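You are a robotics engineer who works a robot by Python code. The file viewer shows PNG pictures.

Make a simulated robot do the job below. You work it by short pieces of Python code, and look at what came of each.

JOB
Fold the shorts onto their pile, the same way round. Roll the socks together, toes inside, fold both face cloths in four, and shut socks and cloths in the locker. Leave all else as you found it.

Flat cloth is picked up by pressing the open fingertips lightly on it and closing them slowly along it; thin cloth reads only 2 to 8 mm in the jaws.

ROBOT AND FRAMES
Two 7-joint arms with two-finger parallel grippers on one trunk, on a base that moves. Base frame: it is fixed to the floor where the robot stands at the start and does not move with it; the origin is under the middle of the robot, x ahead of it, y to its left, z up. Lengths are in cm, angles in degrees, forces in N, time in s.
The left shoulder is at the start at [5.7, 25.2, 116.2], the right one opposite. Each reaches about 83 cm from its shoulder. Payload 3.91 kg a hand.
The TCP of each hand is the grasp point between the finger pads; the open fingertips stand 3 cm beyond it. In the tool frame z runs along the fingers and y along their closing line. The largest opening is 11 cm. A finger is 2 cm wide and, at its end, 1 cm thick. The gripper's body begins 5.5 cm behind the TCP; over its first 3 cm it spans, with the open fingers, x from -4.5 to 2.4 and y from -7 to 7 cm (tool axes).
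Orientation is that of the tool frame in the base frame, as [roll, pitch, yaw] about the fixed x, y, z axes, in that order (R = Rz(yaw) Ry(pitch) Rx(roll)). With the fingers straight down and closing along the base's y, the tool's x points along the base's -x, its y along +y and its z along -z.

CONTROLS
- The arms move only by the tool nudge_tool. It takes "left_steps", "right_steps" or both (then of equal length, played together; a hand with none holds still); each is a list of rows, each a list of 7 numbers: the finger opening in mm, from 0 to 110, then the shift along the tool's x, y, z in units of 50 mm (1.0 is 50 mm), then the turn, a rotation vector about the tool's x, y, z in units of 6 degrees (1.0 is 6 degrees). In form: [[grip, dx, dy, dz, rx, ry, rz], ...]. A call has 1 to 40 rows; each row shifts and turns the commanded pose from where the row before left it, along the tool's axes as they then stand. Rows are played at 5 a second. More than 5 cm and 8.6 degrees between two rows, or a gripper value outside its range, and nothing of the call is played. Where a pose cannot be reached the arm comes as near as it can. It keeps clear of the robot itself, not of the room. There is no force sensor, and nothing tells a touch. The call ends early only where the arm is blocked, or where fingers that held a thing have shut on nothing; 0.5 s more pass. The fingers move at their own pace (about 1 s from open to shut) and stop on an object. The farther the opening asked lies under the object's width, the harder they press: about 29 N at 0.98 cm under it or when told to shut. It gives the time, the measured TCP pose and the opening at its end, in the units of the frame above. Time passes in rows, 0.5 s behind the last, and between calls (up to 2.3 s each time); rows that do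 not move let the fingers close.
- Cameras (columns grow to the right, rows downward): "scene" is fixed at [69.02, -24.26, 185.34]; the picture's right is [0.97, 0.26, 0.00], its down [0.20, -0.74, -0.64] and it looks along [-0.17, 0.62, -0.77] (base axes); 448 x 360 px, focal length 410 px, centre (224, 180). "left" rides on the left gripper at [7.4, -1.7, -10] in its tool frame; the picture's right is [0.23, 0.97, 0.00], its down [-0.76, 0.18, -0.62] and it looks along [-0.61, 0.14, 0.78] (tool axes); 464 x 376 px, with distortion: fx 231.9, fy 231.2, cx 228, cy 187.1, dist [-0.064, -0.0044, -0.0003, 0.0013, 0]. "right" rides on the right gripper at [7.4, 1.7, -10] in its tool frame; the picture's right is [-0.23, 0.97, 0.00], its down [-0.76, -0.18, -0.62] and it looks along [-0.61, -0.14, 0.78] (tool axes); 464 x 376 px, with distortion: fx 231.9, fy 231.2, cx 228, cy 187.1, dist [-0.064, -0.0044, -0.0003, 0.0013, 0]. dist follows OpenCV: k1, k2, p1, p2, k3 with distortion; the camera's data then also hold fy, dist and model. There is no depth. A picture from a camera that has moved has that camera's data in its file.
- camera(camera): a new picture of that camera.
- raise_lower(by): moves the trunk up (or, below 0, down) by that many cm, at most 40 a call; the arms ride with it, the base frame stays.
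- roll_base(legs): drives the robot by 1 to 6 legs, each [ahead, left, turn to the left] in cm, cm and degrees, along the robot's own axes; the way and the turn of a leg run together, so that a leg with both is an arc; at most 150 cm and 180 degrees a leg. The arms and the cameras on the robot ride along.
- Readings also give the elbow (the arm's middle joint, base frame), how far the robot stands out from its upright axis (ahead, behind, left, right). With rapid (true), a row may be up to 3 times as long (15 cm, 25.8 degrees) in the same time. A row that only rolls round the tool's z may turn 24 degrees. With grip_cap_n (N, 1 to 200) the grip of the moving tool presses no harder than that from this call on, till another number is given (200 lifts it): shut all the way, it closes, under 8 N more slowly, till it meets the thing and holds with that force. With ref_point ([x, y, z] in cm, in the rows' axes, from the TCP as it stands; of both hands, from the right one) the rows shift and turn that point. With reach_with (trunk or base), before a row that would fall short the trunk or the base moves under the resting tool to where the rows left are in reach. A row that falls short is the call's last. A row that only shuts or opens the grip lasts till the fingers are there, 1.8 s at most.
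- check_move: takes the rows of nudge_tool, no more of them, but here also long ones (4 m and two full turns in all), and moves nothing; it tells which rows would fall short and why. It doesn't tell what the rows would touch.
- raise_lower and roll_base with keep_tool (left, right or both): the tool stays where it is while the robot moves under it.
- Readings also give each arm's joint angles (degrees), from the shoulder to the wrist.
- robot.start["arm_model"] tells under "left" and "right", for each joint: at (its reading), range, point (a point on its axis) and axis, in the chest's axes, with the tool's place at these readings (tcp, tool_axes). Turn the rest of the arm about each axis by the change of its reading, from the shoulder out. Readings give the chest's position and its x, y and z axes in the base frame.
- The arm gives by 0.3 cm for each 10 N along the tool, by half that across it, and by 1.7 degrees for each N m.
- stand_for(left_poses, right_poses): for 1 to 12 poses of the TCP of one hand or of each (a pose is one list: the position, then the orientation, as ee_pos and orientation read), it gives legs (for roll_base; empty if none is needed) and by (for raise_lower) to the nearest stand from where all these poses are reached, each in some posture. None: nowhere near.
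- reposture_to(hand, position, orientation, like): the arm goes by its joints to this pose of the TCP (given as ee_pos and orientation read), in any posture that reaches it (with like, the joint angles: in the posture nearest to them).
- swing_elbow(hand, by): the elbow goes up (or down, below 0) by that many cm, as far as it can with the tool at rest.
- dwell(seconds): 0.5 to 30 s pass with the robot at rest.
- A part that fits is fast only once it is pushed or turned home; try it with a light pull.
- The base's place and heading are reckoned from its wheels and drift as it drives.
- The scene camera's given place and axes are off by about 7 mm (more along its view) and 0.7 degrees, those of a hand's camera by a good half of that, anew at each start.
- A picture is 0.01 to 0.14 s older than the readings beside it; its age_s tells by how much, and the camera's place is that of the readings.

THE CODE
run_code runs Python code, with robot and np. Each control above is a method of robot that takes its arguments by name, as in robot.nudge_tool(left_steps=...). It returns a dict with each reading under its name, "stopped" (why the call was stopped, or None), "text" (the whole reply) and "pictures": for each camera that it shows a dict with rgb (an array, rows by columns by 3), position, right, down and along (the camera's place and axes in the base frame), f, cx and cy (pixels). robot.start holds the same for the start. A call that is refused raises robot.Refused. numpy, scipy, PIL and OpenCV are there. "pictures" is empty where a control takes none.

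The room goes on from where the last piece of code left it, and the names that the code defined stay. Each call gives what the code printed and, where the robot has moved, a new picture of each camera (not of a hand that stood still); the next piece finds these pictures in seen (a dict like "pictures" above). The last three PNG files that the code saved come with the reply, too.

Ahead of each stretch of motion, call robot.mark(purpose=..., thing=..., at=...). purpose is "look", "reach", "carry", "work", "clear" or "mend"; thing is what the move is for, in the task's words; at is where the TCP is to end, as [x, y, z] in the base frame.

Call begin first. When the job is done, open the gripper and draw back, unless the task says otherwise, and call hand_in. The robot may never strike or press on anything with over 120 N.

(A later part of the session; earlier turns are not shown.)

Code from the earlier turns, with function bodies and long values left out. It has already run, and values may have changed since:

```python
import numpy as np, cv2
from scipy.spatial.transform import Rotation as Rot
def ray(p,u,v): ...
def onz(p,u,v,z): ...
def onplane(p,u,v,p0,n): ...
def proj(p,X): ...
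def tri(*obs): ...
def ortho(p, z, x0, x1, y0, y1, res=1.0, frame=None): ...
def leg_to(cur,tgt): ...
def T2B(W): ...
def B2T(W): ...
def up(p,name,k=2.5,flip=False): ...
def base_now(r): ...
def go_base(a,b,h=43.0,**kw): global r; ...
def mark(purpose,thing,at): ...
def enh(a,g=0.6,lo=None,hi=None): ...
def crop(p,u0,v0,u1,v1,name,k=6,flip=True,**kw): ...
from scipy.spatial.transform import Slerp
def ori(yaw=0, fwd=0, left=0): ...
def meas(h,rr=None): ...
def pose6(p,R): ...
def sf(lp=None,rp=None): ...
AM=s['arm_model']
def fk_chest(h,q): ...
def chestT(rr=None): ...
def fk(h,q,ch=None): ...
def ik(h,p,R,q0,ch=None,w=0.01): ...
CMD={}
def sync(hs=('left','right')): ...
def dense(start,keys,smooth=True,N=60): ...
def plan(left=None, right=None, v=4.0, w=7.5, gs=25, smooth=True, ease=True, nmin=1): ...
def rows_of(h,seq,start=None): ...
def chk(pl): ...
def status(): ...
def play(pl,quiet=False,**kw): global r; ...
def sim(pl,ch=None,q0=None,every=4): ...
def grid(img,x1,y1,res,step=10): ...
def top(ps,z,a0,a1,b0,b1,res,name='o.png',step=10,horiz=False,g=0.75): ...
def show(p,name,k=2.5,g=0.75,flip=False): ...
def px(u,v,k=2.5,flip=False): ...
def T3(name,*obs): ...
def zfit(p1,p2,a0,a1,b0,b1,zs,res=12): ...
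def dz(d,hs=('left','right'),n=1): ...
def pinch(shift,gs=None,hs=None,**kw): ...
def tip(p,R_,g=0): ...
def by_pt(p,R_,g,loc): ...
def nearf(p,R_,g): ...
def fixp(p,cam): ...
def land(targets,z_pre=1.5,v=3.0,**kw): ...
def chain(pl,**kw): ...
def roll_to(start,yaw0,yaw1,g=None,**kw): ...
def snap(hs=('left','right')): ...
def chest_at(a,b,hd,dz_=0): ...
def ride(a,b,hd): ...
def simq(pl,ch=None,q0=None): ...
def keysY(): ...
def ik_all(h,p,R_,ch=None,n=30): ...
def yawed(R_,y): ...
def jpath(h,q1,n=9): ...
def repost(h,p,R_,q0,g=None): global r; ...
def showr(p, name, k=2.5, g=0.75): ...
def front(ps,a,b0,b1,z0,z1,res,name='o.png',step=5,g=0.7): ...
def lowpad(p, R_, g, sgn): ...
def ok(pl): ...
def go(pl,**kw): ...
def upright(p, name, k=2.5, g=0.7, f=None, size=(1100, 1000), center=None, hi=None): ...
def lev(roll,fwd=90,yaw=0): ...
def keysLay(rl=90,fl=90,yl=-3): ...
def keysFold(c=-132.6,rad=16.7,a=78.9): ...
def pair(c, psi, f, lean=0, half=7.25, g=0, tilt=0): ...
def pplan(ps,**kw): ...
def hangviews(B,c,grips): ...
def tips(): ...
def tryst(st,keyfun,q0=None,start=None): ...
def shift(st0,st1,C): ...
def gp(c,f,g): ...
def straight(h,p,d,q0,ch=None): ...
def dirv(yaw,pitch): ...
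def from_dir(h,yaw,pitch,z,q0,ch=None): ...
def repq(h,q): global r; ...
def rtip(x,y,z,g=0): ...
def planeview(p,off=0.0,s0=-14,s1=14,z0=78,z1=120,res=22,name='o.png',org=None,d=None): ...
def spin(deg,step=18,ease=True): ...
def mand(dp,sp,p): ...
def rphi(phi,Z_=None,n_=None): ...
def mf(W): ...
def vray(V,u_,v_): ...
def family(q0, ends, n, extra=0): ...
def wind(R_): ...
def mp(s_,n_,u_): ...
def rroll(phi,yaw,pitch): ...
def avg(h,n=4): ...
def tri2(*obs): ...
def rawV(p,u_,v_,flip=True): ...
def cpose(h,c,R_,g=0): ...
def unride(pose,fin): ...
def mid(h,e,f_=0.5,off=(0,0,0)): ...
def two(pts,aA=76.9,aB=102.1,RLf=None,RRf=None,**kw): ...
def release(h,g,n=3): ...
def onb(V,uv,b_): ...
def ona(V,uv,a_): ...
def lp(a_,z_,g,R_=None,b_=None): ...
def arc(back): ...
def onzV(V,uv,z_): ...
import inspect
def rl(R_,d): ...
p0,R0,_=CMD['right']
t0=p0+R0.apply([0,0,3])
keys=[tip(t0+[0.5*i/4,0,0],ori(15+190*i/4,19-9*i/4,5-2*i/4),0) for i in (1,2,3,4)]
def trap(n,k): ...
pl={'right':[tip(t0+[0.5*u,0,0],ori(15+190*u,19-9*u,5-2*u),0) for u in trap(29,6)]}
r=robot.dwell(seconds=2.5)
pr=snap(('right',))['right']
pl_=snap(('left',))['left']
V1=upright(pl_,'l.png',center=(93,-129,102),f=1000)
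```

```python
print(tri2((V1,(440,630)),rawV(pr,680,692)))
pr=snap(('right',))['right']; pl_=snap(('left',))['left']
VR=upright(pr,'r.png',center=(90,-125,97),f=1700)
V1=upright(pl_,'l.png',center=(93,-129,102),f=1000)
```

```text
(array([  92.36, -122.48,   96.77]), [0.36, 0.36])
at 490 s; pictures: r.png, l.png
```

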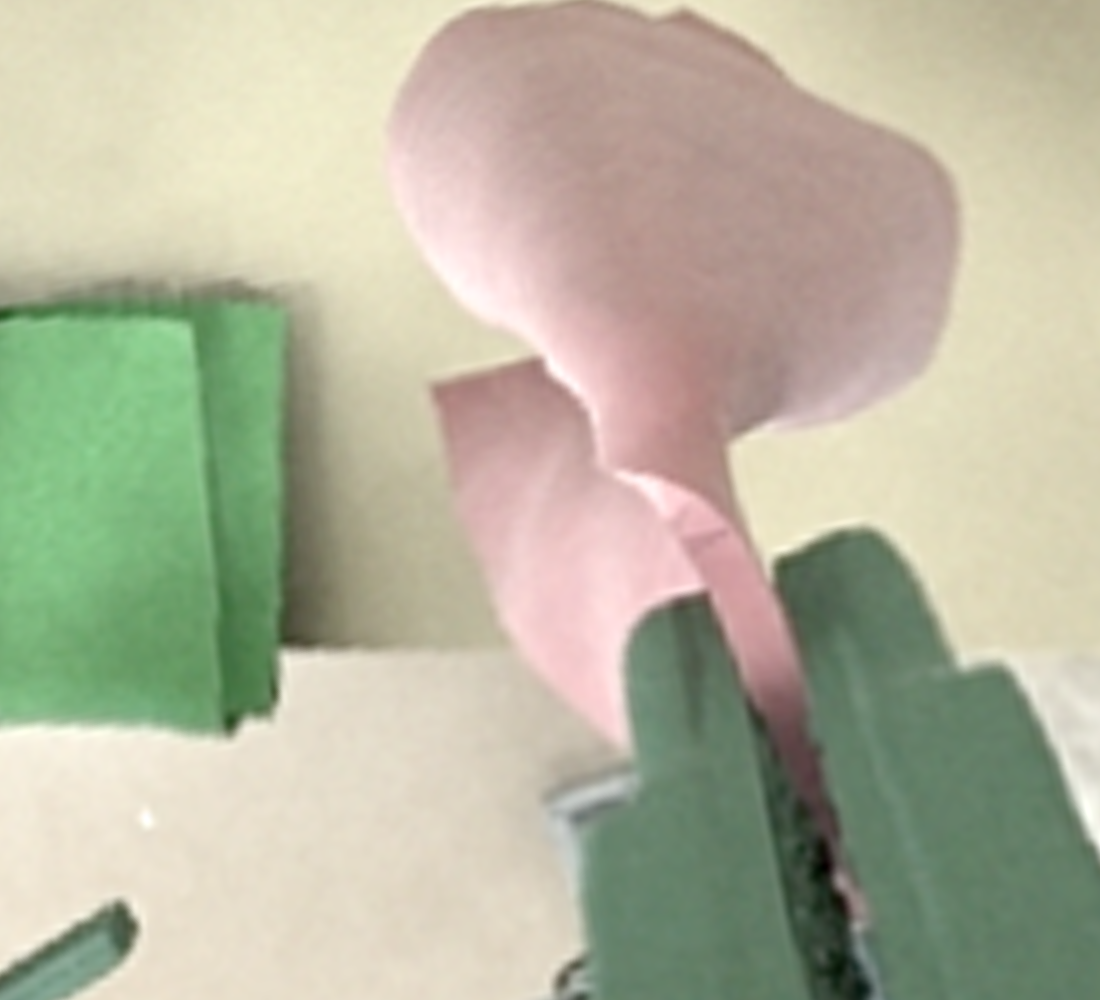

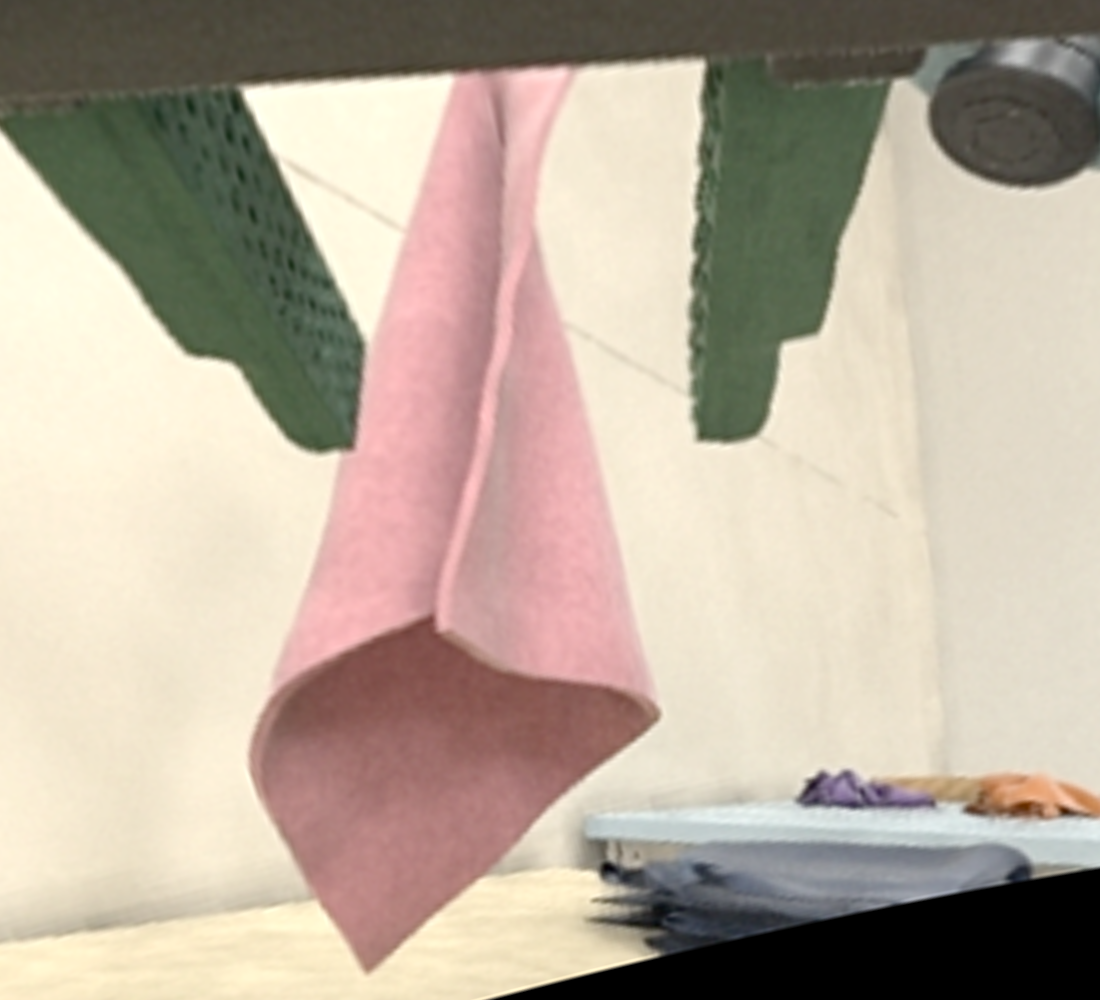

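```python
C=tri2((V1,(440,630)),(VR,(431,385))); print('corner',C)
for uv in [(470,650),(505,668),(540,678)]: print('low',uv,tri2((V1,uv),(VR,(545,357))))
for uv in [(455,550),(470,490),(485,420)]:
    print(uv,[ (w,tri2((V1,uv),(VR,w))) for w in [(445,450),(460,505),(480,570),(500,620)]])
for z_ in (95,96,97): print('cone side',z_,onzV(VR,(545,355),z_),onzV(VR,(480,312),z_-1),onzV(VR,(400,200),z_-3))
```

```text
corner (array([  92.37, -122.48,   96.77]), [0.37, 0.37])
low (470, 650) (array([  93.15, -124.95,   96.47]), [0.15, 0.15])
low (505, 668) (array([  92.67, -125.23,   95.89]), [0.67, 0.67])
low (540, 678) (array([  92.19, -125.5 ,   95.55]), [1.18, 1.18])
(455, 550) [((445, 450), (array([  91.59, -122.79,   99.02]), [0.05, 0.05])), ((460, 505), (array([  90.77, -122.73,   98.95]), [0.61, 0.61])), ((480, 570), (array([  89.83, -122.73,   98.94]), [1.3, 1.3])), ((500, 620), (array([  89.17, -122.83,   99.  ]), [1.87, 1.87]))]
(470, 490) [((445, 450), (array([  91.76, -123.2 ,  100.9 ]), [0.2, 0.2])), ((460, 505), (array([  90.99, -123.14,  100.79]), [0.34, 0.34])), ((480, 570), (array([  90.1 , -123.13,  100.74]), [1.0, 1.0])), ((500, 620), (array([  89.48, -123.24,  100.79]), [1.55, 1.55]))]
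(485, 420) [((445, 450), (array([  92.01, -123.67,  103.23]), [0.47, 0.47])), ((460, 505), (array([  91.28, -123.61,  103.09]), [0.04, 0.04])), ((480, 570), (array([  90.45, -123.61,  103.  ]), [0.66, 0.66])), ((500, 620), (array([  89.87, -123.71,  103.02]), [1.18, 1.18]))]
cone side 95 [  93.1 -124.7   95. ] [  94.  -123.1   94. ] [  96.6 -120.9   92. ]
cone side 96 [  93.2 -124.8   96. ] [  94.1 -123.2   95. ] [  96.7 -121.    93. ]
cone side 97 [  93.4 -124.9   97. ] [  94.2 -123.3   96. ] [  96.7 -121.2   94. ]
at 490 s; pictures: none, as the robot has not moved
```

```python
for uv in [(432,616),(400,627),(340,655),(290,685)]:
    print(uv,[(tri2((V1,uv),(VR,w))[0].round(1),tri2((V1,uv),(VR,w))[1][0]) for w in [(545,357),(500,322),(450,285),(400,200)]])
Cc=np.array([92.37,-122.48,96.77]); yw=-70; dd=dirv(yw,0); nn=dirv(yw+90,0); RG=lev(0,86,yw)
tG=Cc+dd*2.1-nn*0.6+[0,0,1.15]
e=tip(tG-RG.apply([0,0,5]),RG,30)
pl=plan(left=[e],v=2.5,w=6); chk(pl); sim(pl,every=3)
mark('reach','pink face cloth (second corner)',tip(tG,RG)[0])
go(pl)
pr=snap(('right',))['right']; pl_=snap(('left',))['left']
VR=upright(pr,'r.png',center=(91,-122,97),f=2200)
V1=upright(pl_,'l.png',center=Cc,f=1100)
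```

```text
(432, 616) [(array([  93.7, -124.6,   97.5]), 0.41), (array([  94. , -124.1,   97.5]), 0.22), (array([  94.4, -123.4,   97.5]), 0.9), (array([  95.5, -123.1,   97.7]), 1.95)]
(400, 627) [(array([  94. , -124.3,   97.2]), 0.9), (array([  94.3, -123.7,   97.1]), 0.26), (array([  94.7, -123.1,   97.1]), 0.44), (array([  95.9, -122.8,   97.3]), 1.48)]
(340, 655) [(array([  94.4, -123.5,   96.3]), 1.78), (array([  94.8, -122.9,   96.2]), 1.13), (array([  95.2, -122.3,   96.2]), 0.41), (array([  96.4, -122. ,   96.4]), 0.64)]
(290, 685) [(array([  94.7, -122.8,   95.4]), 2.48), (array([  95.1, -122.3,   95.3]), 1.81), (array([  95.5, -121.7,   95.3]), 1.08), (array([  96.8, -121.4,   95.4]), 0.02)]
6 rows: every row is in reach
left 0 [  80.98 -111.17   98.95] [ 58.  42. -40. 107. 114. -42. -58.] e 0.0 0.0 elb [ 42.64 -85.22  95.6 ]
left 3 [  86.86 -115.16   98.63] [ 65.  28. -42.  90. 117. -51. -67.] e 0.0 0.0 elb [ 49.93 -90.06  94.74]
left 5 [  89.79 -117.16   98.48] [ 69.  21. -43.  79. 119. -56. -72.] e 0.0 0.0 elb [ 53.47 -92.9   95.23]
left at [  89.74 -117.28   98.52] err [-0.05 -0.12  0.04] rot err 0.3 open 3.16 q [69.3, 20.6, -42.9, 79.2, 119.4, -56.3, -72.1] elb [ 53.49 -92.94  95.22]
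right at [  93.47 -128.88  124.1 ] err [-0.08 -0.11  0.03] rot err 0.2 open 0.28 q [139.9, 20.0, -83.3, 71.3, 100.1, -106.0, -132.4] elb [  80.37 -156.47  130.48]
t 492.0 chest [  40.31 -134.48  117.01] stopped None {"left joints allow a turn about the tool's z of": [100.0, -270.0]}
at 492 s; pictures: scene, left, r.png, l.png
```

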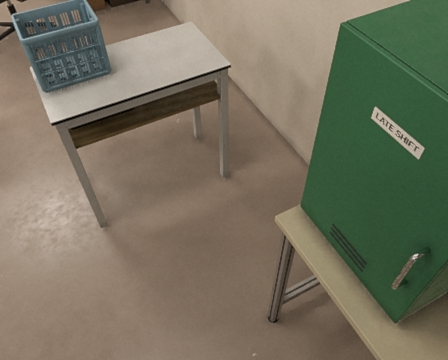

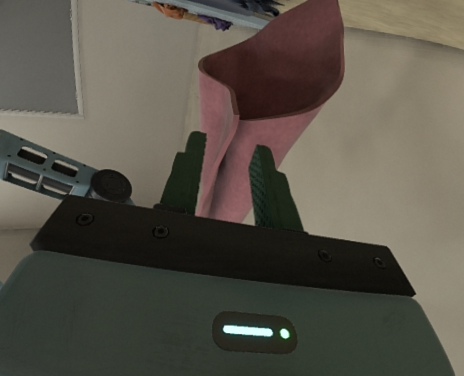

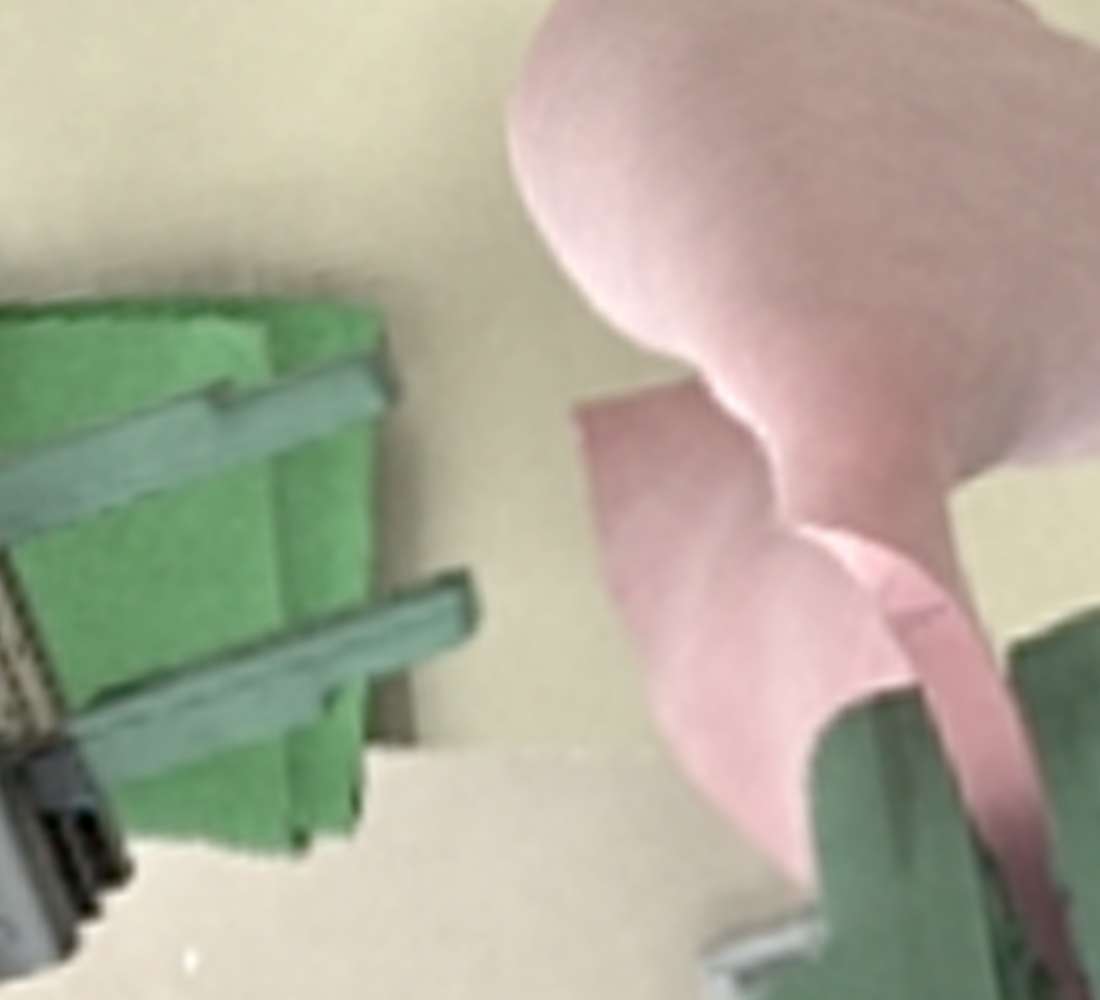

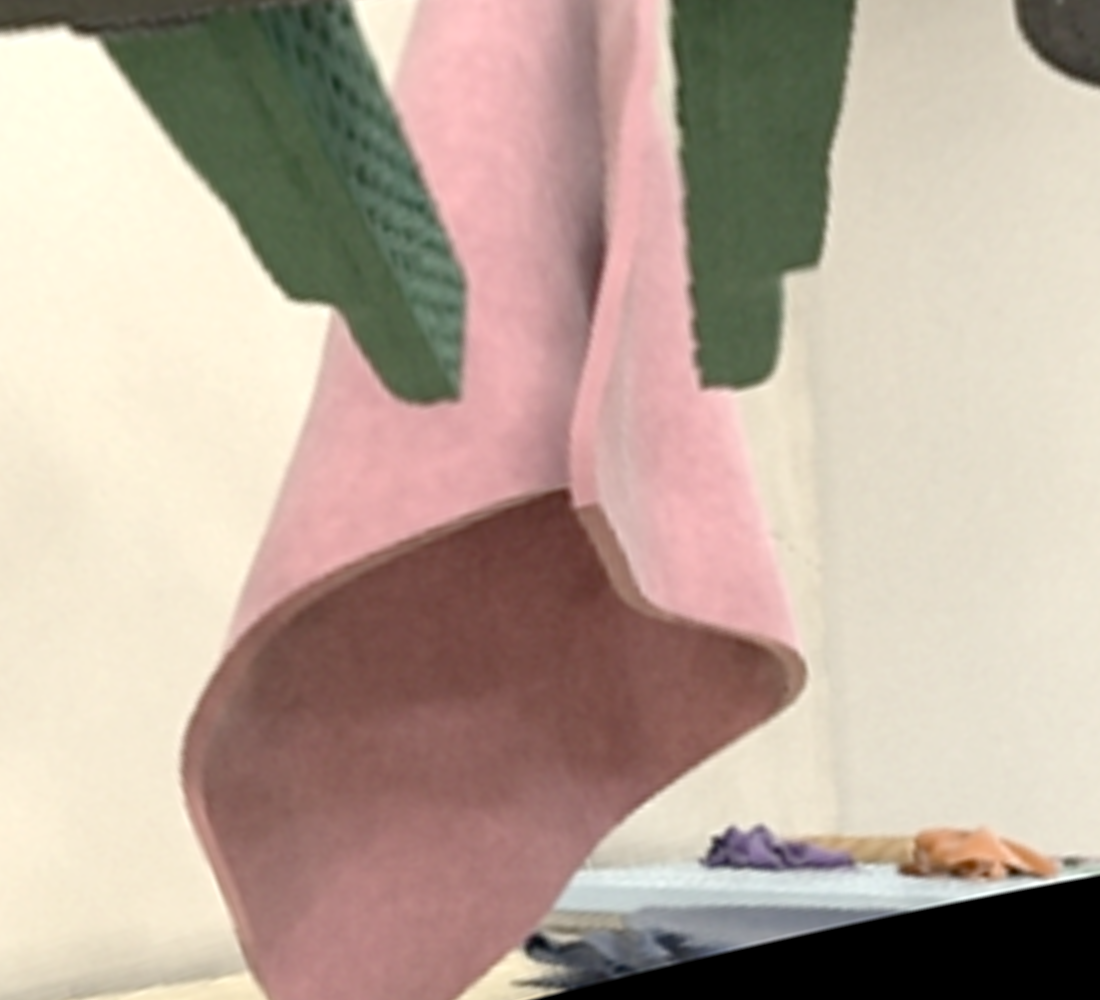

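```python
pL,RL_=meas('left')
def tl(X): return RL_.inv().apply(np.array(X)-pL).round(2)
for nm,a_,b_ in [('corner',(585,507),(574,408)),('far tip top',(467,280),(397,398)),('far tip bot',(460,400),(385,350)),('near tip bot',(703,387),(468,572)),('E1 corner',(568,488),(697,378)),('edge',(590,370),(590,520))]:
    X,e_=tri2((V1,a_),(VR,b_)); print(nm,X,e_,tl(X))
```

```text
corner [  92.25 -122.55   96.62] [0.41, 0.41] [1.51 0.57 5.92]
far tip top [  92.85 -119.99   99.56] [0.4, 0.4] [-1.28  2.01  3.52]
far tip bot [  93.1  -119.58   97.61] [0.77, 0.77] [0.69 2.38 3.35]
near tip bot [  89.41 -120.63   97.34] [0.3, 0.3] [ 0.96 -1.45  3.11]
E1 corner [  93.29 -124.7    97.69] [0.07, 0.07] [0.27 0.83 8.22]
edge [  91.41 -122.84   98.97] [0.37, 0.37] [-0.85 -0.31  5.75]
at 492 s; pictures: none, as the robot has not moved
```

```python
p,R_,g=CMD['left']
pl={'left':[(p+R_.apply([0.5*min(1,u*2),-0.2*min(1,u*2),4.65*u]),R_,gg) for u,gg in zip((0.25,0.55,0.8,0.93,1),(25,24,24,24,24))]}
go(pl)
pr=snap(('right',))['right']; pl_=snap(('left',))['left']
VR=upright(pr,'r.png',center=(91,-122,97),f=2200)
V1=upright(pl_,'l.png',center=Cc,f=1000)
```

```text
left at [  91.14 -121.69   97.72] err [-0.04 -0.14  0.07] rot err 0.3 open 2.46 q [69.8, 15.0, -44.8, 76.4, 116.1, -53.3, -72.0] elb [ 55.19 -95.8   94.81]
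right at [  93.49 -128.9   124.1 ] err [-0.07 -0.12  0.03] rot err 0.2 open 0.28 q [140.0, 20.0, -83.3, 71.3, 100.1, -106.0, -132.4] elb [  80.37 -156.47  130.48]
t 493.7 chest [  40.32 -134.49  117.01] stopped None {"left joints allow a turn about the tool's z of": [100.0, -270.0]}
at 494 s; pictures: scene, left, r.png, l.png
```

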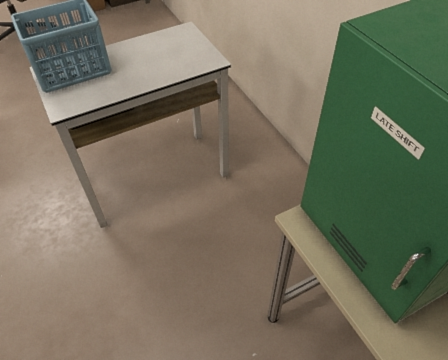

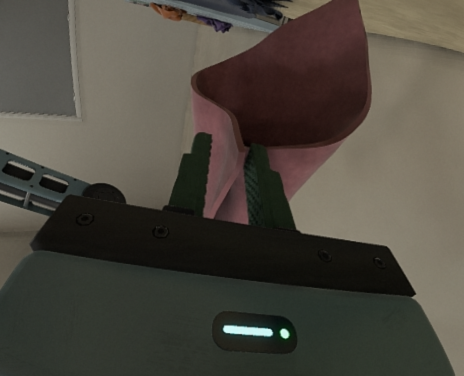

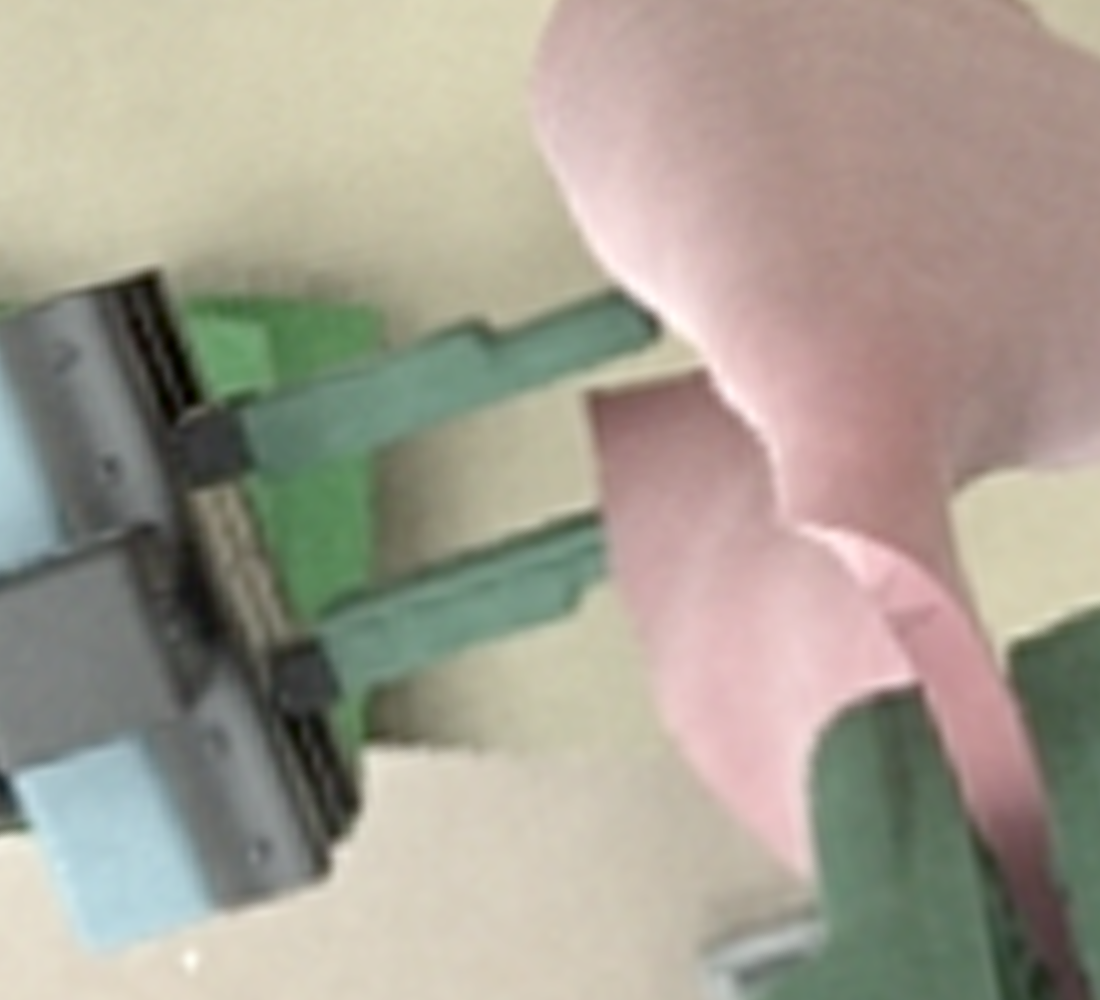

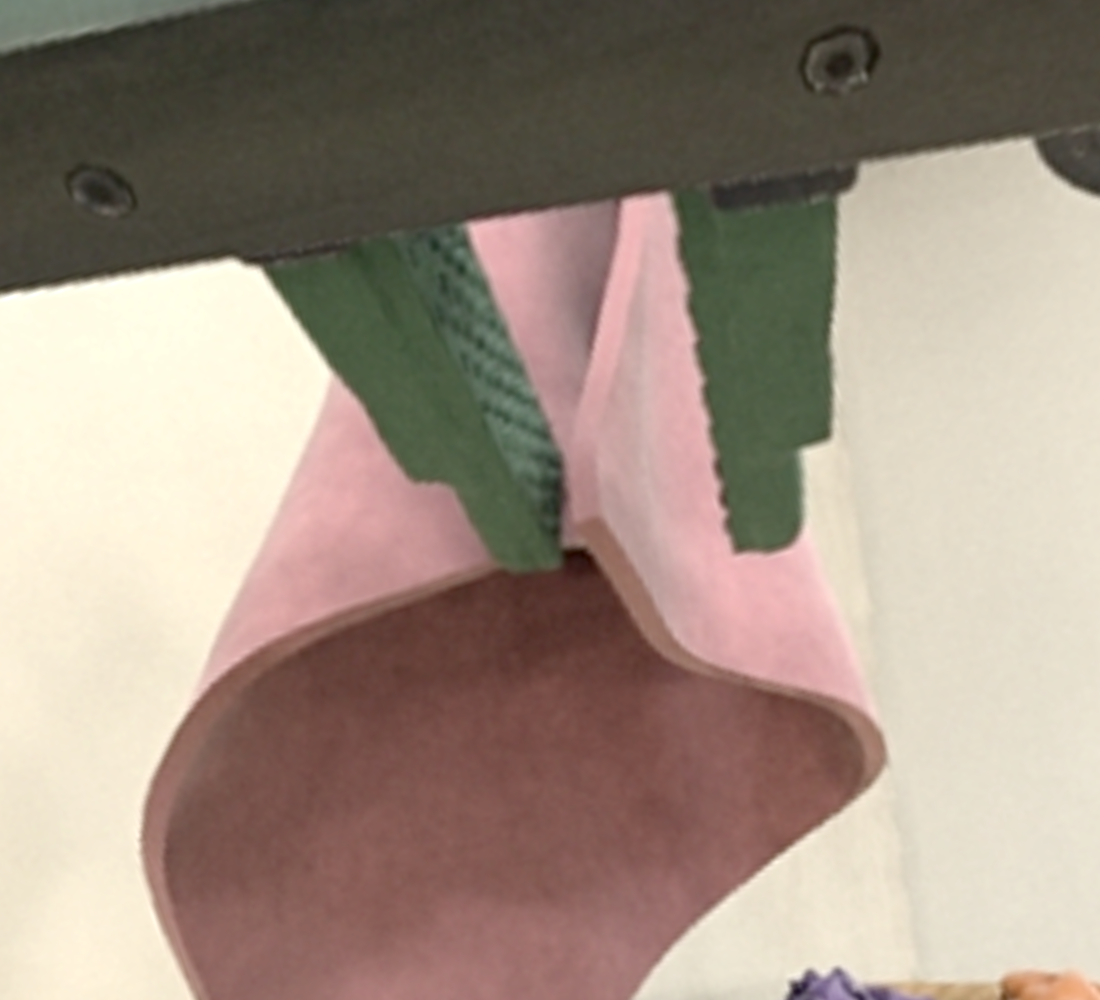

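```python
pinch({'left':CMD['left'][1].apply([0,0.15,0.45])},gs=[17,11,5,0])
pr=snap(('right',))['right']; pl_=snap(('left',))['left']
VR=upright(pr,'r.png',center=(91,-122,97),f=2200)
V1=upright(pl_,'l.png',center=Cc,f=1000)
```

```text
left at [  91.39 -122.04   97.71] err [-0.09 -0.12  0.09] rot err 0.2 open 0.28 q [70.1, 14.4, -44.9, 75.8, 115.8, -53.2, -72.1] elb [ 55.51 -96.07  94.89]
right at [  93.5 -128.9  124.1] err [-0.06 -0.13  0.03] rot err 0.2 open 0.28 q [140.0, 20.0, -83.3, 71.3, 100.1, -106.0, -132.4] elb [  80.37 -156.47  130.48]
t 494.9 chest [  40.32 -134.49  117.01] stopped None {"left joints allow a turn about the tool's z of": [100.0, -270.0]}
at 495 s; pictures: scene, left, r.png, l.png
```

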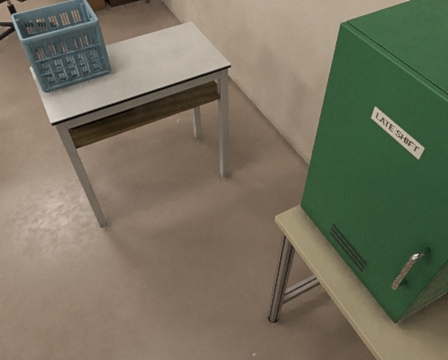

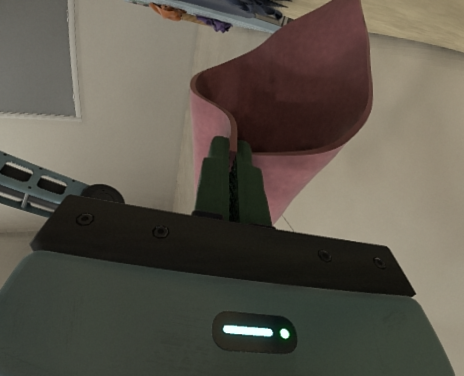

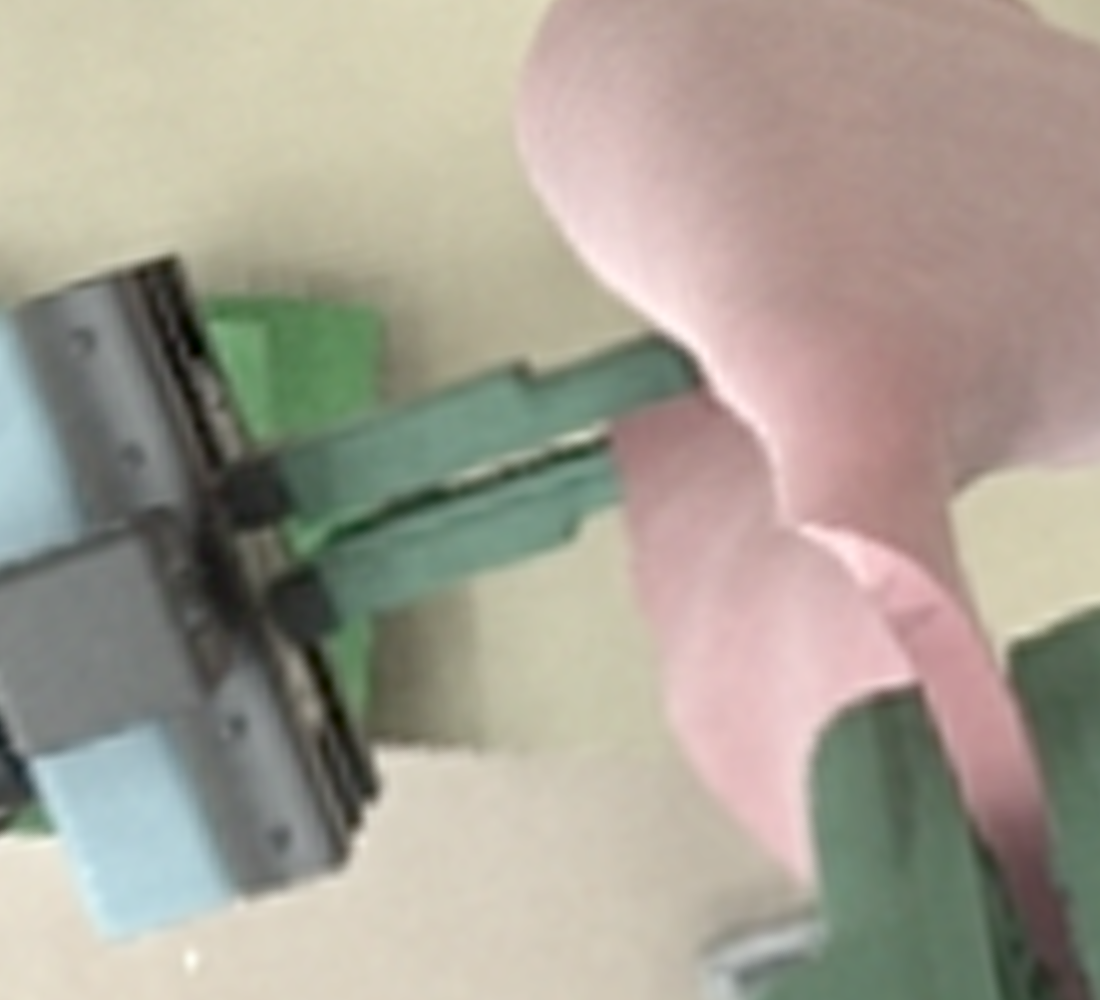

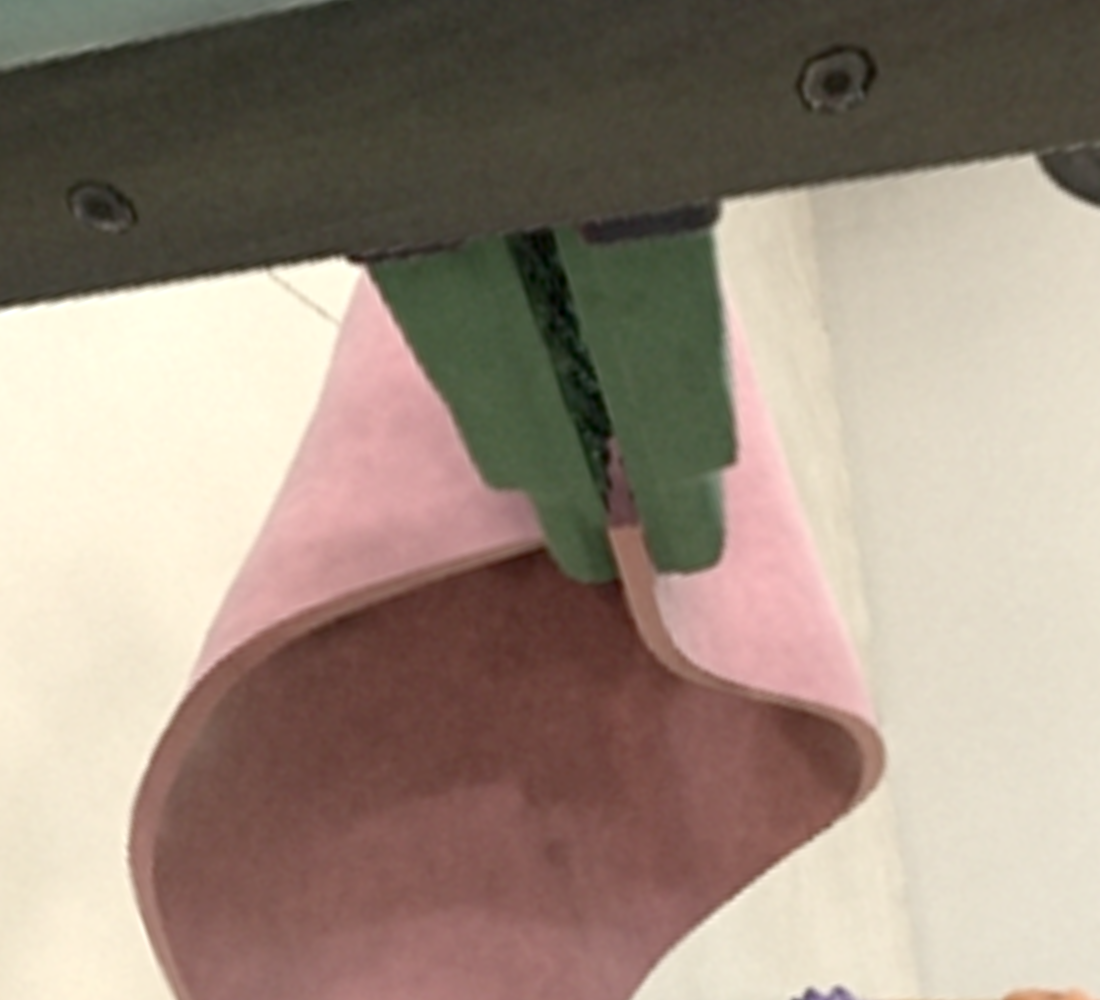

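```python
PAD={'left':np.array([0,0,2.1]),'right':np.array([0,0,1.7])}; WW={'left':0.9,'right':3.45}
def tiltR(R_,phi): return Rot.from_euler('x',phi,degrees=True)*R_      # phi>0: "down" swings toward +b
def hands(b_,z_,phi,fwdR=40,aR=77.5,aL=102.3,phL=None,phR=None,yawR=0,fwdL=0):
    d=np.array([0,np.sin(np.radians(phi)),-np.cos(np.radians(phi))]); phL=phi if phL is None else phL; phR=phi if phR is None else phR
    L_=by_pt(np.array([aL,b_,z_])+WW['left']*d,tiltR(ori(180,fwdL,0),phL),0,PAD['left'])
    R__=by_pt(np.array([aR,b_,z_])+WW['right']*d,tiltR(lev(0,fwdR,yawR),phR),0,PAD['right'])
    return L_,R__
bf=-127
seq=[hands(bf,114,0,38,phL=-8),hands(bf-1,106,0,42,phL=-8),hands(bf-8.5,98,10,48,phL=-5,phR=0),hands(bf-13,94.2,0,52,phL=-8),hands(bf-8,91,-35,58,phL=-25,phR=-25),hands(bf-1,83.3,-70,65,phL=-44,phR=-55)]
for fin in [(37,-129.5,-19),(37,-133,-15),(39,-135,-10),(36,-127,-24)]:
    ch=chest_at(*fin); print(fin)
    for i,h in enumerate(('left','right')):
        S_=ik_all(h,seq[0][i][0],seq[0][i][1],ch,n=14)
        S_=[x for x in S_ if (x[1][5]<0)]
        if not S_: print(h,'none'); continue
        q=S_[0][1]; rg=np.array(AM[h]['range'])
        for st in seq:
            q,e_,er=ik(h,st[i][0],st[i][1],q,ch); print('  ',h,np.round(q),'e %.1f %.1f'%(e_,er),'mg',np.round(np.minimum(q-rg[:,0],rg[:,1]-q).min()),'elb',fk(h,q,ch)[2][3].round())
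```

```text
(37, -129.5, -19)
   left [ 118.   29.  -60.   65.   84. -113. -125.] e 0.0 0.0 mg 2.0 elb [  84. -104.  119.]
   left [ 109.   31.  -62.   72.   82. -106. -123.] e 0.0 0.0 mg 9.0 elb [  84. -103.  115.]
   left [ 105.   20.  -67.   62.   76.  -99. -122.] e 0.0 0.0 mg 16.0 elb [  84. -110.  112.]
   left [ 103.   14.  -68.   55.   74.  -92. -123.] e 0.0 0.0 mg 23.0 elb [  83. -113.  111.]
   left [  91.   29.  -60.   71.   79.  -80. -126.] e 0.0 0.0 mg 35.0 elb [  82. -104.  105.]
   left [  72.   39.  -48.   73.   92.  -64. -148.] e 0.0 0.0 mg 24.0 elb [ 77. -96.  99.]
   right [148.  -8. -93. 107.  81. -78. 101.] e 0.0 0.0 mg 15.0 elb [  62. -157.  134.]
   right [ 142.  -10. -103.  114.   67.  -76.  113.] e 0.0 0.0 mg 13.0 elb [  64. -156.  130.]
   right [ 134.   -5. -117.  124.   44.  -77.  125.] e 0.0 0.0 mg 18.0 elb [  66. -160.  126.]
   right [ 129.   -0. -127.  128.   29.  -79.  131.] e 0.0 0.0 mg 16.0 elb [  66. -163.  123.]
   right [ 126.  -20. -132.  116.   38.  -94.  120.] e 0.0 0.0 mg 3.0 elb [  67. -152.  121.]
   right [  92.  -21. -129.   92.    8. -113.   73.] e 0.5 1.8 mg 2.0 elb [  65. -151.  103.]
(37, -133, -15)
   left [ 125.   29.  -76.   63.   95. -106. -129.] e 0.0 0.0 mg 9.0 elb [  81. -104.  123.]
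   left [ 118.   32.  -77.   69.   92.  -98. -127.] e 0.0 0.0 mg 17.0 elb [  82. -103.  119.]
   left [ 112.   20.  -82.   61.   87.  -92. -124.] e 0.0 0.0 mg 23.0 elb [  82. -110.  115.]
   left [ 109.   14.  -82.   54.   86.  -86. -125.] e 0.0 0.0 mg 29.0 elb [  82. -114.  113.]
   left [  99.   30.  -75.   69.   91.  -73. -130.] e 0.0 0.0 mg 42.0 elb [  81. -104.  109.]
   left [  81.   40.  -63.   68.  105.  -60. -154.] e 0.0 0.0 mg 18.0 elb [ 77. -97. 102.]
   right [142. -10. -90. 104.  78. -86. 102.] e 0.0 0.0 mg 13.0 elb [  66. -158.  131.]
   right [ 137.  -12. -100.  111.   65.  -83.  113.] e 0.0 0.0 mg 11.0 elb [  67. -157.  128.]
   right [ 130.   -6. -114.  122.   46.  -83.  125.] e 0.0 0.0 mg 17.0 elb [  68. -161.  124.]
   right [ 127.   -2. -124.  127.   32.  -85.  131.] e 0.0 0.0 mg 17.0 elb [  69. -164.  122.]
   right [ 124.  -21. -129.  114.   41.  -98.  120.] e 0.0 0.0 mg 2.0 elb [  69. -153.  119.]
   right [  88.  -21. -126.   88.    6. -113.   70.] e 1.0 3.6 mg 2.0 elb [  65. -152.  101.]
(39, -135, -10)
left none
   right [143. -10. -89. 107.  79. -90. 108.] e 0.0 0.0 mg 13.0 elb [  70. -157.  132.]
   right [137. -12. -99. 113.  67. -87. 119.] e 0.0 0.0 mg 11.0 elb [  71. -156.  128.]
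   right [ 131.   -8. -114.  125.   49.  -88.  132.] e 0.0 0.0 mg 15.0 elb [  73. -159.  124.]
   right [ 128.   -5. -125.  131.   36.  -91.  139.] e 0.0 0.0 mg 13.0 elb [  73. -161.  122.]
   right [ 122.  -21. -128.  116.   45. -104.  124.] e 0.0 0.0 mg 2.0 elb [  72. -152.  118.]
   right [  93.  -21. -128.   92.   15. -113.   77.] e 2.0 8.2 mg 2.0 elb [  70. -152.  103.]
(36, -127, -24)
   left [ 117.   33.  -60.   67.   84. -113. -122.] e 0.0 0.0 mg 2.0 elb [  85. -103.  119.]
   left [ 109.   35.  -62.   73.   82. -106. -121.] e 0.0 0.0 mg 9.0 elb [  85. -102.  115.]
   left [ 105.   24.  -67.   63.   76.  -98. -120.] e 0.0 0.0 mg 17.0 elb [  85. -109.  112.]
   left [ 103.   18.  -68.   56.   74.  -92. -121.] e 0.0 0.0 mg 23.0 elb [  84. -113.  111.]
   left [  91.   33.  -60.   73.   80.  -78. -124.] e 0.0 0.0 mg 37.0 elb [  83. -103.  106.]
   left [  70.   44.  -48.   75.   94.  -61. -146.] e 0.0 0.0 mg 26.0 elb [ 78. -95. 100.]
   right [ 107.  -15.  -67.  106.   48. -113.   77.] e 0.0 0.0 mg 2.0 elb [  64. -155.  114.]
   right [ 100.   -9.  -78.  112.   38. -106.   81.] e 0.0 0.0 mg 9.0 elb [  63. -158.  109.]
   right [ 94.   6. -90. 122.  24. -96.  84.] e 0.0 0.0 mg 19.0 elb [  60. -165.  105.]
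   right [ 92.  16. -96. 125.  13. -88.  85.] e 0.0 0.0 mg 19.0 elb [  56. -170.  103.]
   right [  94.    1. -109.  115.    5. -104.   78.] e 0.0 0.0 mg 11.0 elb [  60. -163.  103.]
   right [  89.  -19. -127.   91.   -0. -111.   66.] e 0.0 0.0 mg 4.0 elb [  61. -151.  101.]
at 495 s; pictures: none, as the robot has not moved
```

```python
def ev(fin,seq,qs,verbose=False):
    ch=chest_at(*fin); out=[]
    for i,h in enumerate(('left','right')):
        q=np.array(qs[h],float); rg=np.array(AM[h]['range']); m=[]
        for st in seq:
            # best margin over a few starts
            best=None
            for dq in ([0]*7,[15,5,-20,0,20,0,10],[-15,5,20,0,-20,0,-10]):
                q2,e_,er=ik(h,st[i][0],st[i][1],q+np.array(dq),ch); mg=np.minimum(q2-rg[:,0],rg[:,1]-q2); sc=min(mg.min(),mg[3]-25+2)-10*e_
                if best is None or sc>best[0]: best=(sc,q2)
            q=best[1]; m.append(round(best[0]))
            if verbose: print(h,np.round(q),fk(h,q,ch)[2][3].round())
        out.append(m)
    return out
seq=[hands(bf,114,0,38,phL=-8,fwdL=10),hands(bf-1,106,0,42,phL=-8,fwdL=10),hands(bf-13,94.2,0,52,phL=-8,fwdL=10),hands(bf-8,91,-35,62,phL=-25,phR=-25,fwdL=5),hands(bf-1,83.3,-70,75,phL=-44,phR=-55)]
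qs={'left':[125,29,-76,63,95,-106,-129],'right':[130,-10,-90,107,70,-90,100]}
for fin in [(37,-129.5,-19),(37,-124,-19),(36,-123,-24),(36,-120,-26),(34,-124,-22),(38,-120,-30)]:
    print(fin,ev(fin,seq,qs))
```

```text
(37, -129.5, -19) [[26, 34, 42, 44, 24], [14, 7, -7, 4, 2]]
(37, -124, -19) [[27, 35, 30, 45, 27], [6, 0, -12, -2, 2]]
(36, -123, -24) [[26, 34, 34, 48, 28], [10, 4, -7, 1, 9]]
(36, -120, -26) [[26, 34, 30, 46, 31], [8, 2, -6, 0, 20]]
(34, -124, -22) [[26, 34, 25, 39, 22], [14, 7, -4, 4, 15]]
(38, -120, -30) [[25, 33, 43, 39, 37], [7, 1, -7, -1, 19]]
at 495 s; pictures: none, as the robot has not moved
```

```python
fin=(34,-123,-23); ev(fin,seq,qs,True)
eL,eR=[unride(x,fin) for x in hands(bf,114.5,0,36,phL=-6,fwdL=10,aL=101.6)]
print(eL[0],eR[0])
def padp(h,pose): return pose[0]+pose[1].apply(PAD[h])
pL0,pR0=padp('left',CMD['left']),padp('right',CMD['right']); pL1,pR1=padp('left',eL),padp('right',eR); print(pL0,pR0,pL1,pR1,np.linalg.norm(pL0-pR0),np.linalg.norm(pL1-pR1))
hd_=base_now(r)[2]-43-fin[2]; print(hd_)
def spread(u):
    # the right pad goes straight (sinking late); the left swings up round it
    pR=pR0+(pR1-pR0)*np.array([u,u,u**2.2])
    d0,d1=pL0-pR0,pL1-pR1
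    el=np.degrees(np.arcsin(d0[2]/np.linalg.norm(d0)))*(1-u)+np.degrees(np.arcsin(d1[2]/np.linalg.norm(d1)))*u
    az=np.degrees(np.arctan2(d0[1],d0[0]))*(1-u)+np.degrees(np.arctan2(d1[1],d1[0]))*u
    L_=np.linalg.norm(d0)*(1-u)+np.linalg.norm(d1)*u-1.2*np.sin(np.pi*u)
    pL=pR+L_*dirv(az,el)
    RR_=ori(205+(hd_-205)*u,10+(36*np.cos(np.radians(hd_))-10)*u,3+(36*np.sin(np.radians(hd_))-3)*u)
    RL_=Slerp([0,1],Rot.concatenate([CMD['left'][1],eL[1]]))(u)
    return by_pt(pL,RL_,0,PAD['left']),by_pt(pR,RR_,0,PAD['right'])
ks=[spread(u) for u in trap(26,4)]
print(np.degrees((ks[-1][1][1].inv()*eR[1]).magnitude()))
pl={'left':[k[0] for k in ks],'right':[k[1] for k in ks]}
chk(pl)
for k in ks[::3]: print(padp('left',k[0]).round(1),k[0][1].apply([0,0,1]).round(2),k[0][1].apply([1,0,0]).round(2),'|',padp('right',k[1]).round(1),k[1][1].apply([1,0,0]).round(2))
sim(pl,every=5)
```

```text
left [ 137.   30.  -98.   66.  102.  -89. -121.] [  81. -100.  127.]
left [ 130.   32. -101.   72.   98.  -81. -117.] [ 82. -99. 124.]
left [ 109.   11.  -83.   49.   78.  -79. -118.] [  81. -112.  114.]
left [ 111.   28.  -97.   65.  100.  -57. -123.] [  82. -102.  114.]
left [  82.   38.  -64.   64.  102.  -56. -148.] [ 79. -95. 103.]
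right [ 118.   -4.  -74.  108.   60. -101.   81.] [  62. -157.  119.]
right [111.  -0. -85. 114.  47. -95.  87.] [  61. -159.  115.]
right [ 82.  23. -84. 124.  12. -84.  72.] [  50. -169.  100.]
right [  84.   12. -101.  117.   -8.  -97.   66.] [  54. -163.   99.]
right [  68.    3. -105.   97.  -40.  -91.   42.] [  50. -156.   91.]
[ 89.33 -93.57 115.66] [  71.01 -110.19  112.43]
[  92.19 -123.89   97.48] [  93.85 -128.69  122.4 ] [ 89.75 -93.49 113.6 ] [  71.75 -109.52  111.05] 25.43193647070267 24.234531148755487
41.7
2.0084138822985596e-14
26 rows: every row is in reach
[  91.9 -123.3   97.6] [ 0.33 -0.94 -0.08] [-0.02  0.08 -1.  ] | [  93.6 -128.5  122.4] [0.9  0.39 0.18]
[  89.7 -118.    99. ] [ 0.27 -0.94 -0.22] [ 0.04  0.24 -0.97] | [  91.4 -126.6  122.3] [0.97 0.12 0.21]
[  87.9 -111.3  101.2] [ 0.19 -0.89 -0.41] [ 0.14  0.44 -0.89] | [  88.6 -124.1  121.9] [ 0.95 -0.26  0.2 ]
[  87.3 -105.5  103.6] [ 0.14 -0.8  -0.58] [ 0.25  0.6  -0.76] | [  85.7 -121.6  121.1] [ 0.8  -0.59  0.12]
[  87.6 -100.7  106. ] [ 0.1  -0.67 -0.74] [ 0.36  0.71 -0.6 ] | [  82.8 -119.1  119.9] [ 0.55 -0.83 -0.02]
[ 88.4 -97.  108.2] [ 0.09 -0.51 -0.86] [ 0.48  0.78 -0.41] | [  79.9 -116.6  118.3] [ 0.24 -0.95 -0.19]
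[ 89.3 -94.7 110.4] [ 0.11 -0.32 -0.94] [ 0.58  0.79 -0.2 ] | [  77.  -114.1  116.2] [-0.08 -0.92 -0.37]
[ 89.8 -93.5 112.3] [ 0.15 -0.12 -0.98] [0.67 0.75 0.01] | [  74.2 -111.6  113.6] [-0.39 -0.76 -0.52]
[ 89.8 -93.5 113.5] [ 0.19  0.02 -0.98] [0.72 0.68 0.16] | [  72.  -109.7  111.3] [-0.59 -0.56 -0.58]
left 0 [  91.19 -121.32   97.79] [ 71.  15. -45.  76. 116. -54. -72.] e 0.0 0.0 elb [ 55.35 -95.49  95.13]
left 5 [  87.89 -111.56  101.19] [ 80.  28. -46.  80. 115. -71. -74.] e 0.0 0.0 elb [ 54.3  -88.69 100.61]
left 10 [  87.09 -102.14  105.72] [ 94.  32. -49.  71. 110. -91. -85.] e 0.0 0.0 elb [ 55.56 -85.98 108.02]
left 15 [ 88.2  -95.96 110.05] [ 109.   30.  -56.   59.   99. -103. -102.] e 0.0 0.0 elb [ 57.79 -86.76 114.9 ]
left 20 [ 89.44 -93.38 113.71] [ 118.   27.  -63.   57.   87. -106. -117.] e 0.0 0.0 elb [ 58.84 -88.11 119.53]
left 25 [ 89.33 -93.57 115.66] [ 121.   28.  -68.   66.   79. -106. -121.] e 0.0 0.0 elb [ 58.41 -87.91 121.08]
right 0 [  93.31 -128.58  124.07] [ 140.   20.  -83.   72.  100. -106. -130.] e 0.0 0.0 elb [  80.35 -156.34  130.57]
right 5 [  89.14 -125.15  123.73] [ 141.   19.  -83.   81.  101. -100.  -90.] e 0.0 0.0 elb [  80.01 -155.98  131.22]
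right 10 [  84.23 -121.11  122.37] [143.  16. -84.  90. 100. -93. -43.] e 0.0 0.0 elb [  79.5  -154.65  131.98]
right 15 [  79.33 -117.07  119.81] [143.  12. -86.  97.  95. -86.   4.] e 0.0 0.0 elb [  78.87 -152.19  132.46]
right 20 [  74.43 -113.02  115.95] [143.   5. -89. 103.  87. -80.  53.] e 0.0 0.0 elb [  78.06 -148.29  132.08]
right 25 [  71.01 -110.19  112.43] [140.  -1. -91. 105.  79. -79.  88.] e 0.0 0.0 elb [  77.32 -144.63  130.7 ]
at 495 s; pictures: scene
```

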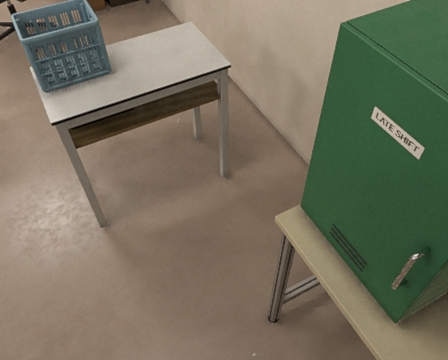

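```python
eL,eR=[unride(x,fin) for x in hands(bf,116,0,36,phL=-6,fwdL=14,aL=101.6)]
pL1,pR1=padp('left',eL),padp('right',eR)
src=inspect.getsource(spread).replace('u**2.2','u**4'); exec(src)
ks=[spread(u) for u in trap(26,4)]
pl={'left':[k[0] for k in ks],'right':[k[1] for k in ks]}
print([round(max(padp('left',k[0])[2]+0.5-28.5,padp('right',k[1])[2]+3-40),1) for k in ks[::2]])
mark('work','pink face cloth (spread it)',eL[0])
go(pl)
pr=snap(('right',))['right']; pl_=snap(('left',))['left']
show(pr,'r.png',flip=True); show(pl_,'l.png',flip=False)
```

```text
[np.float64(85.4), np.float64(85.4), np.float64(85.4), np.float64(85.4), np.float64(85.3), np.float64(85.1), np.float64(84.8), np.float64(84.2), np.float64(83.7), np.float64(85.3), np.float64(86.5), np.float64(87.1), np.float64(87.1)]
left at [ 89.12 -93.86 117.2 ] err [-0.1  -0.19  0.07] rot err 0.3 open 0.28 q [122.6, 28.7, -68.2, 69.8, 77.4, -104.9, -118.3] elb [ 57.88 -87.48 121.79]
right at [  70.97 -110.21  113.93] err [-0.03 -0.02  0.  ] rot err 0.2 open 0.28 q [145.5, -1.0, -92.9, 104.5, 83.2, -75.3, 87.6] elb [  76.03 -145.15  133.39]
t 500.8 chest [  40.29 -134.49  117.06] stopped None {"left joints allow a turn about the tool's z of": [50.0, -290.0], "right joints allow a turn about the tool's z of": [100.0, -260.0]}
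at 502 s; pictures: scene, right, left, r.png, l.png
```

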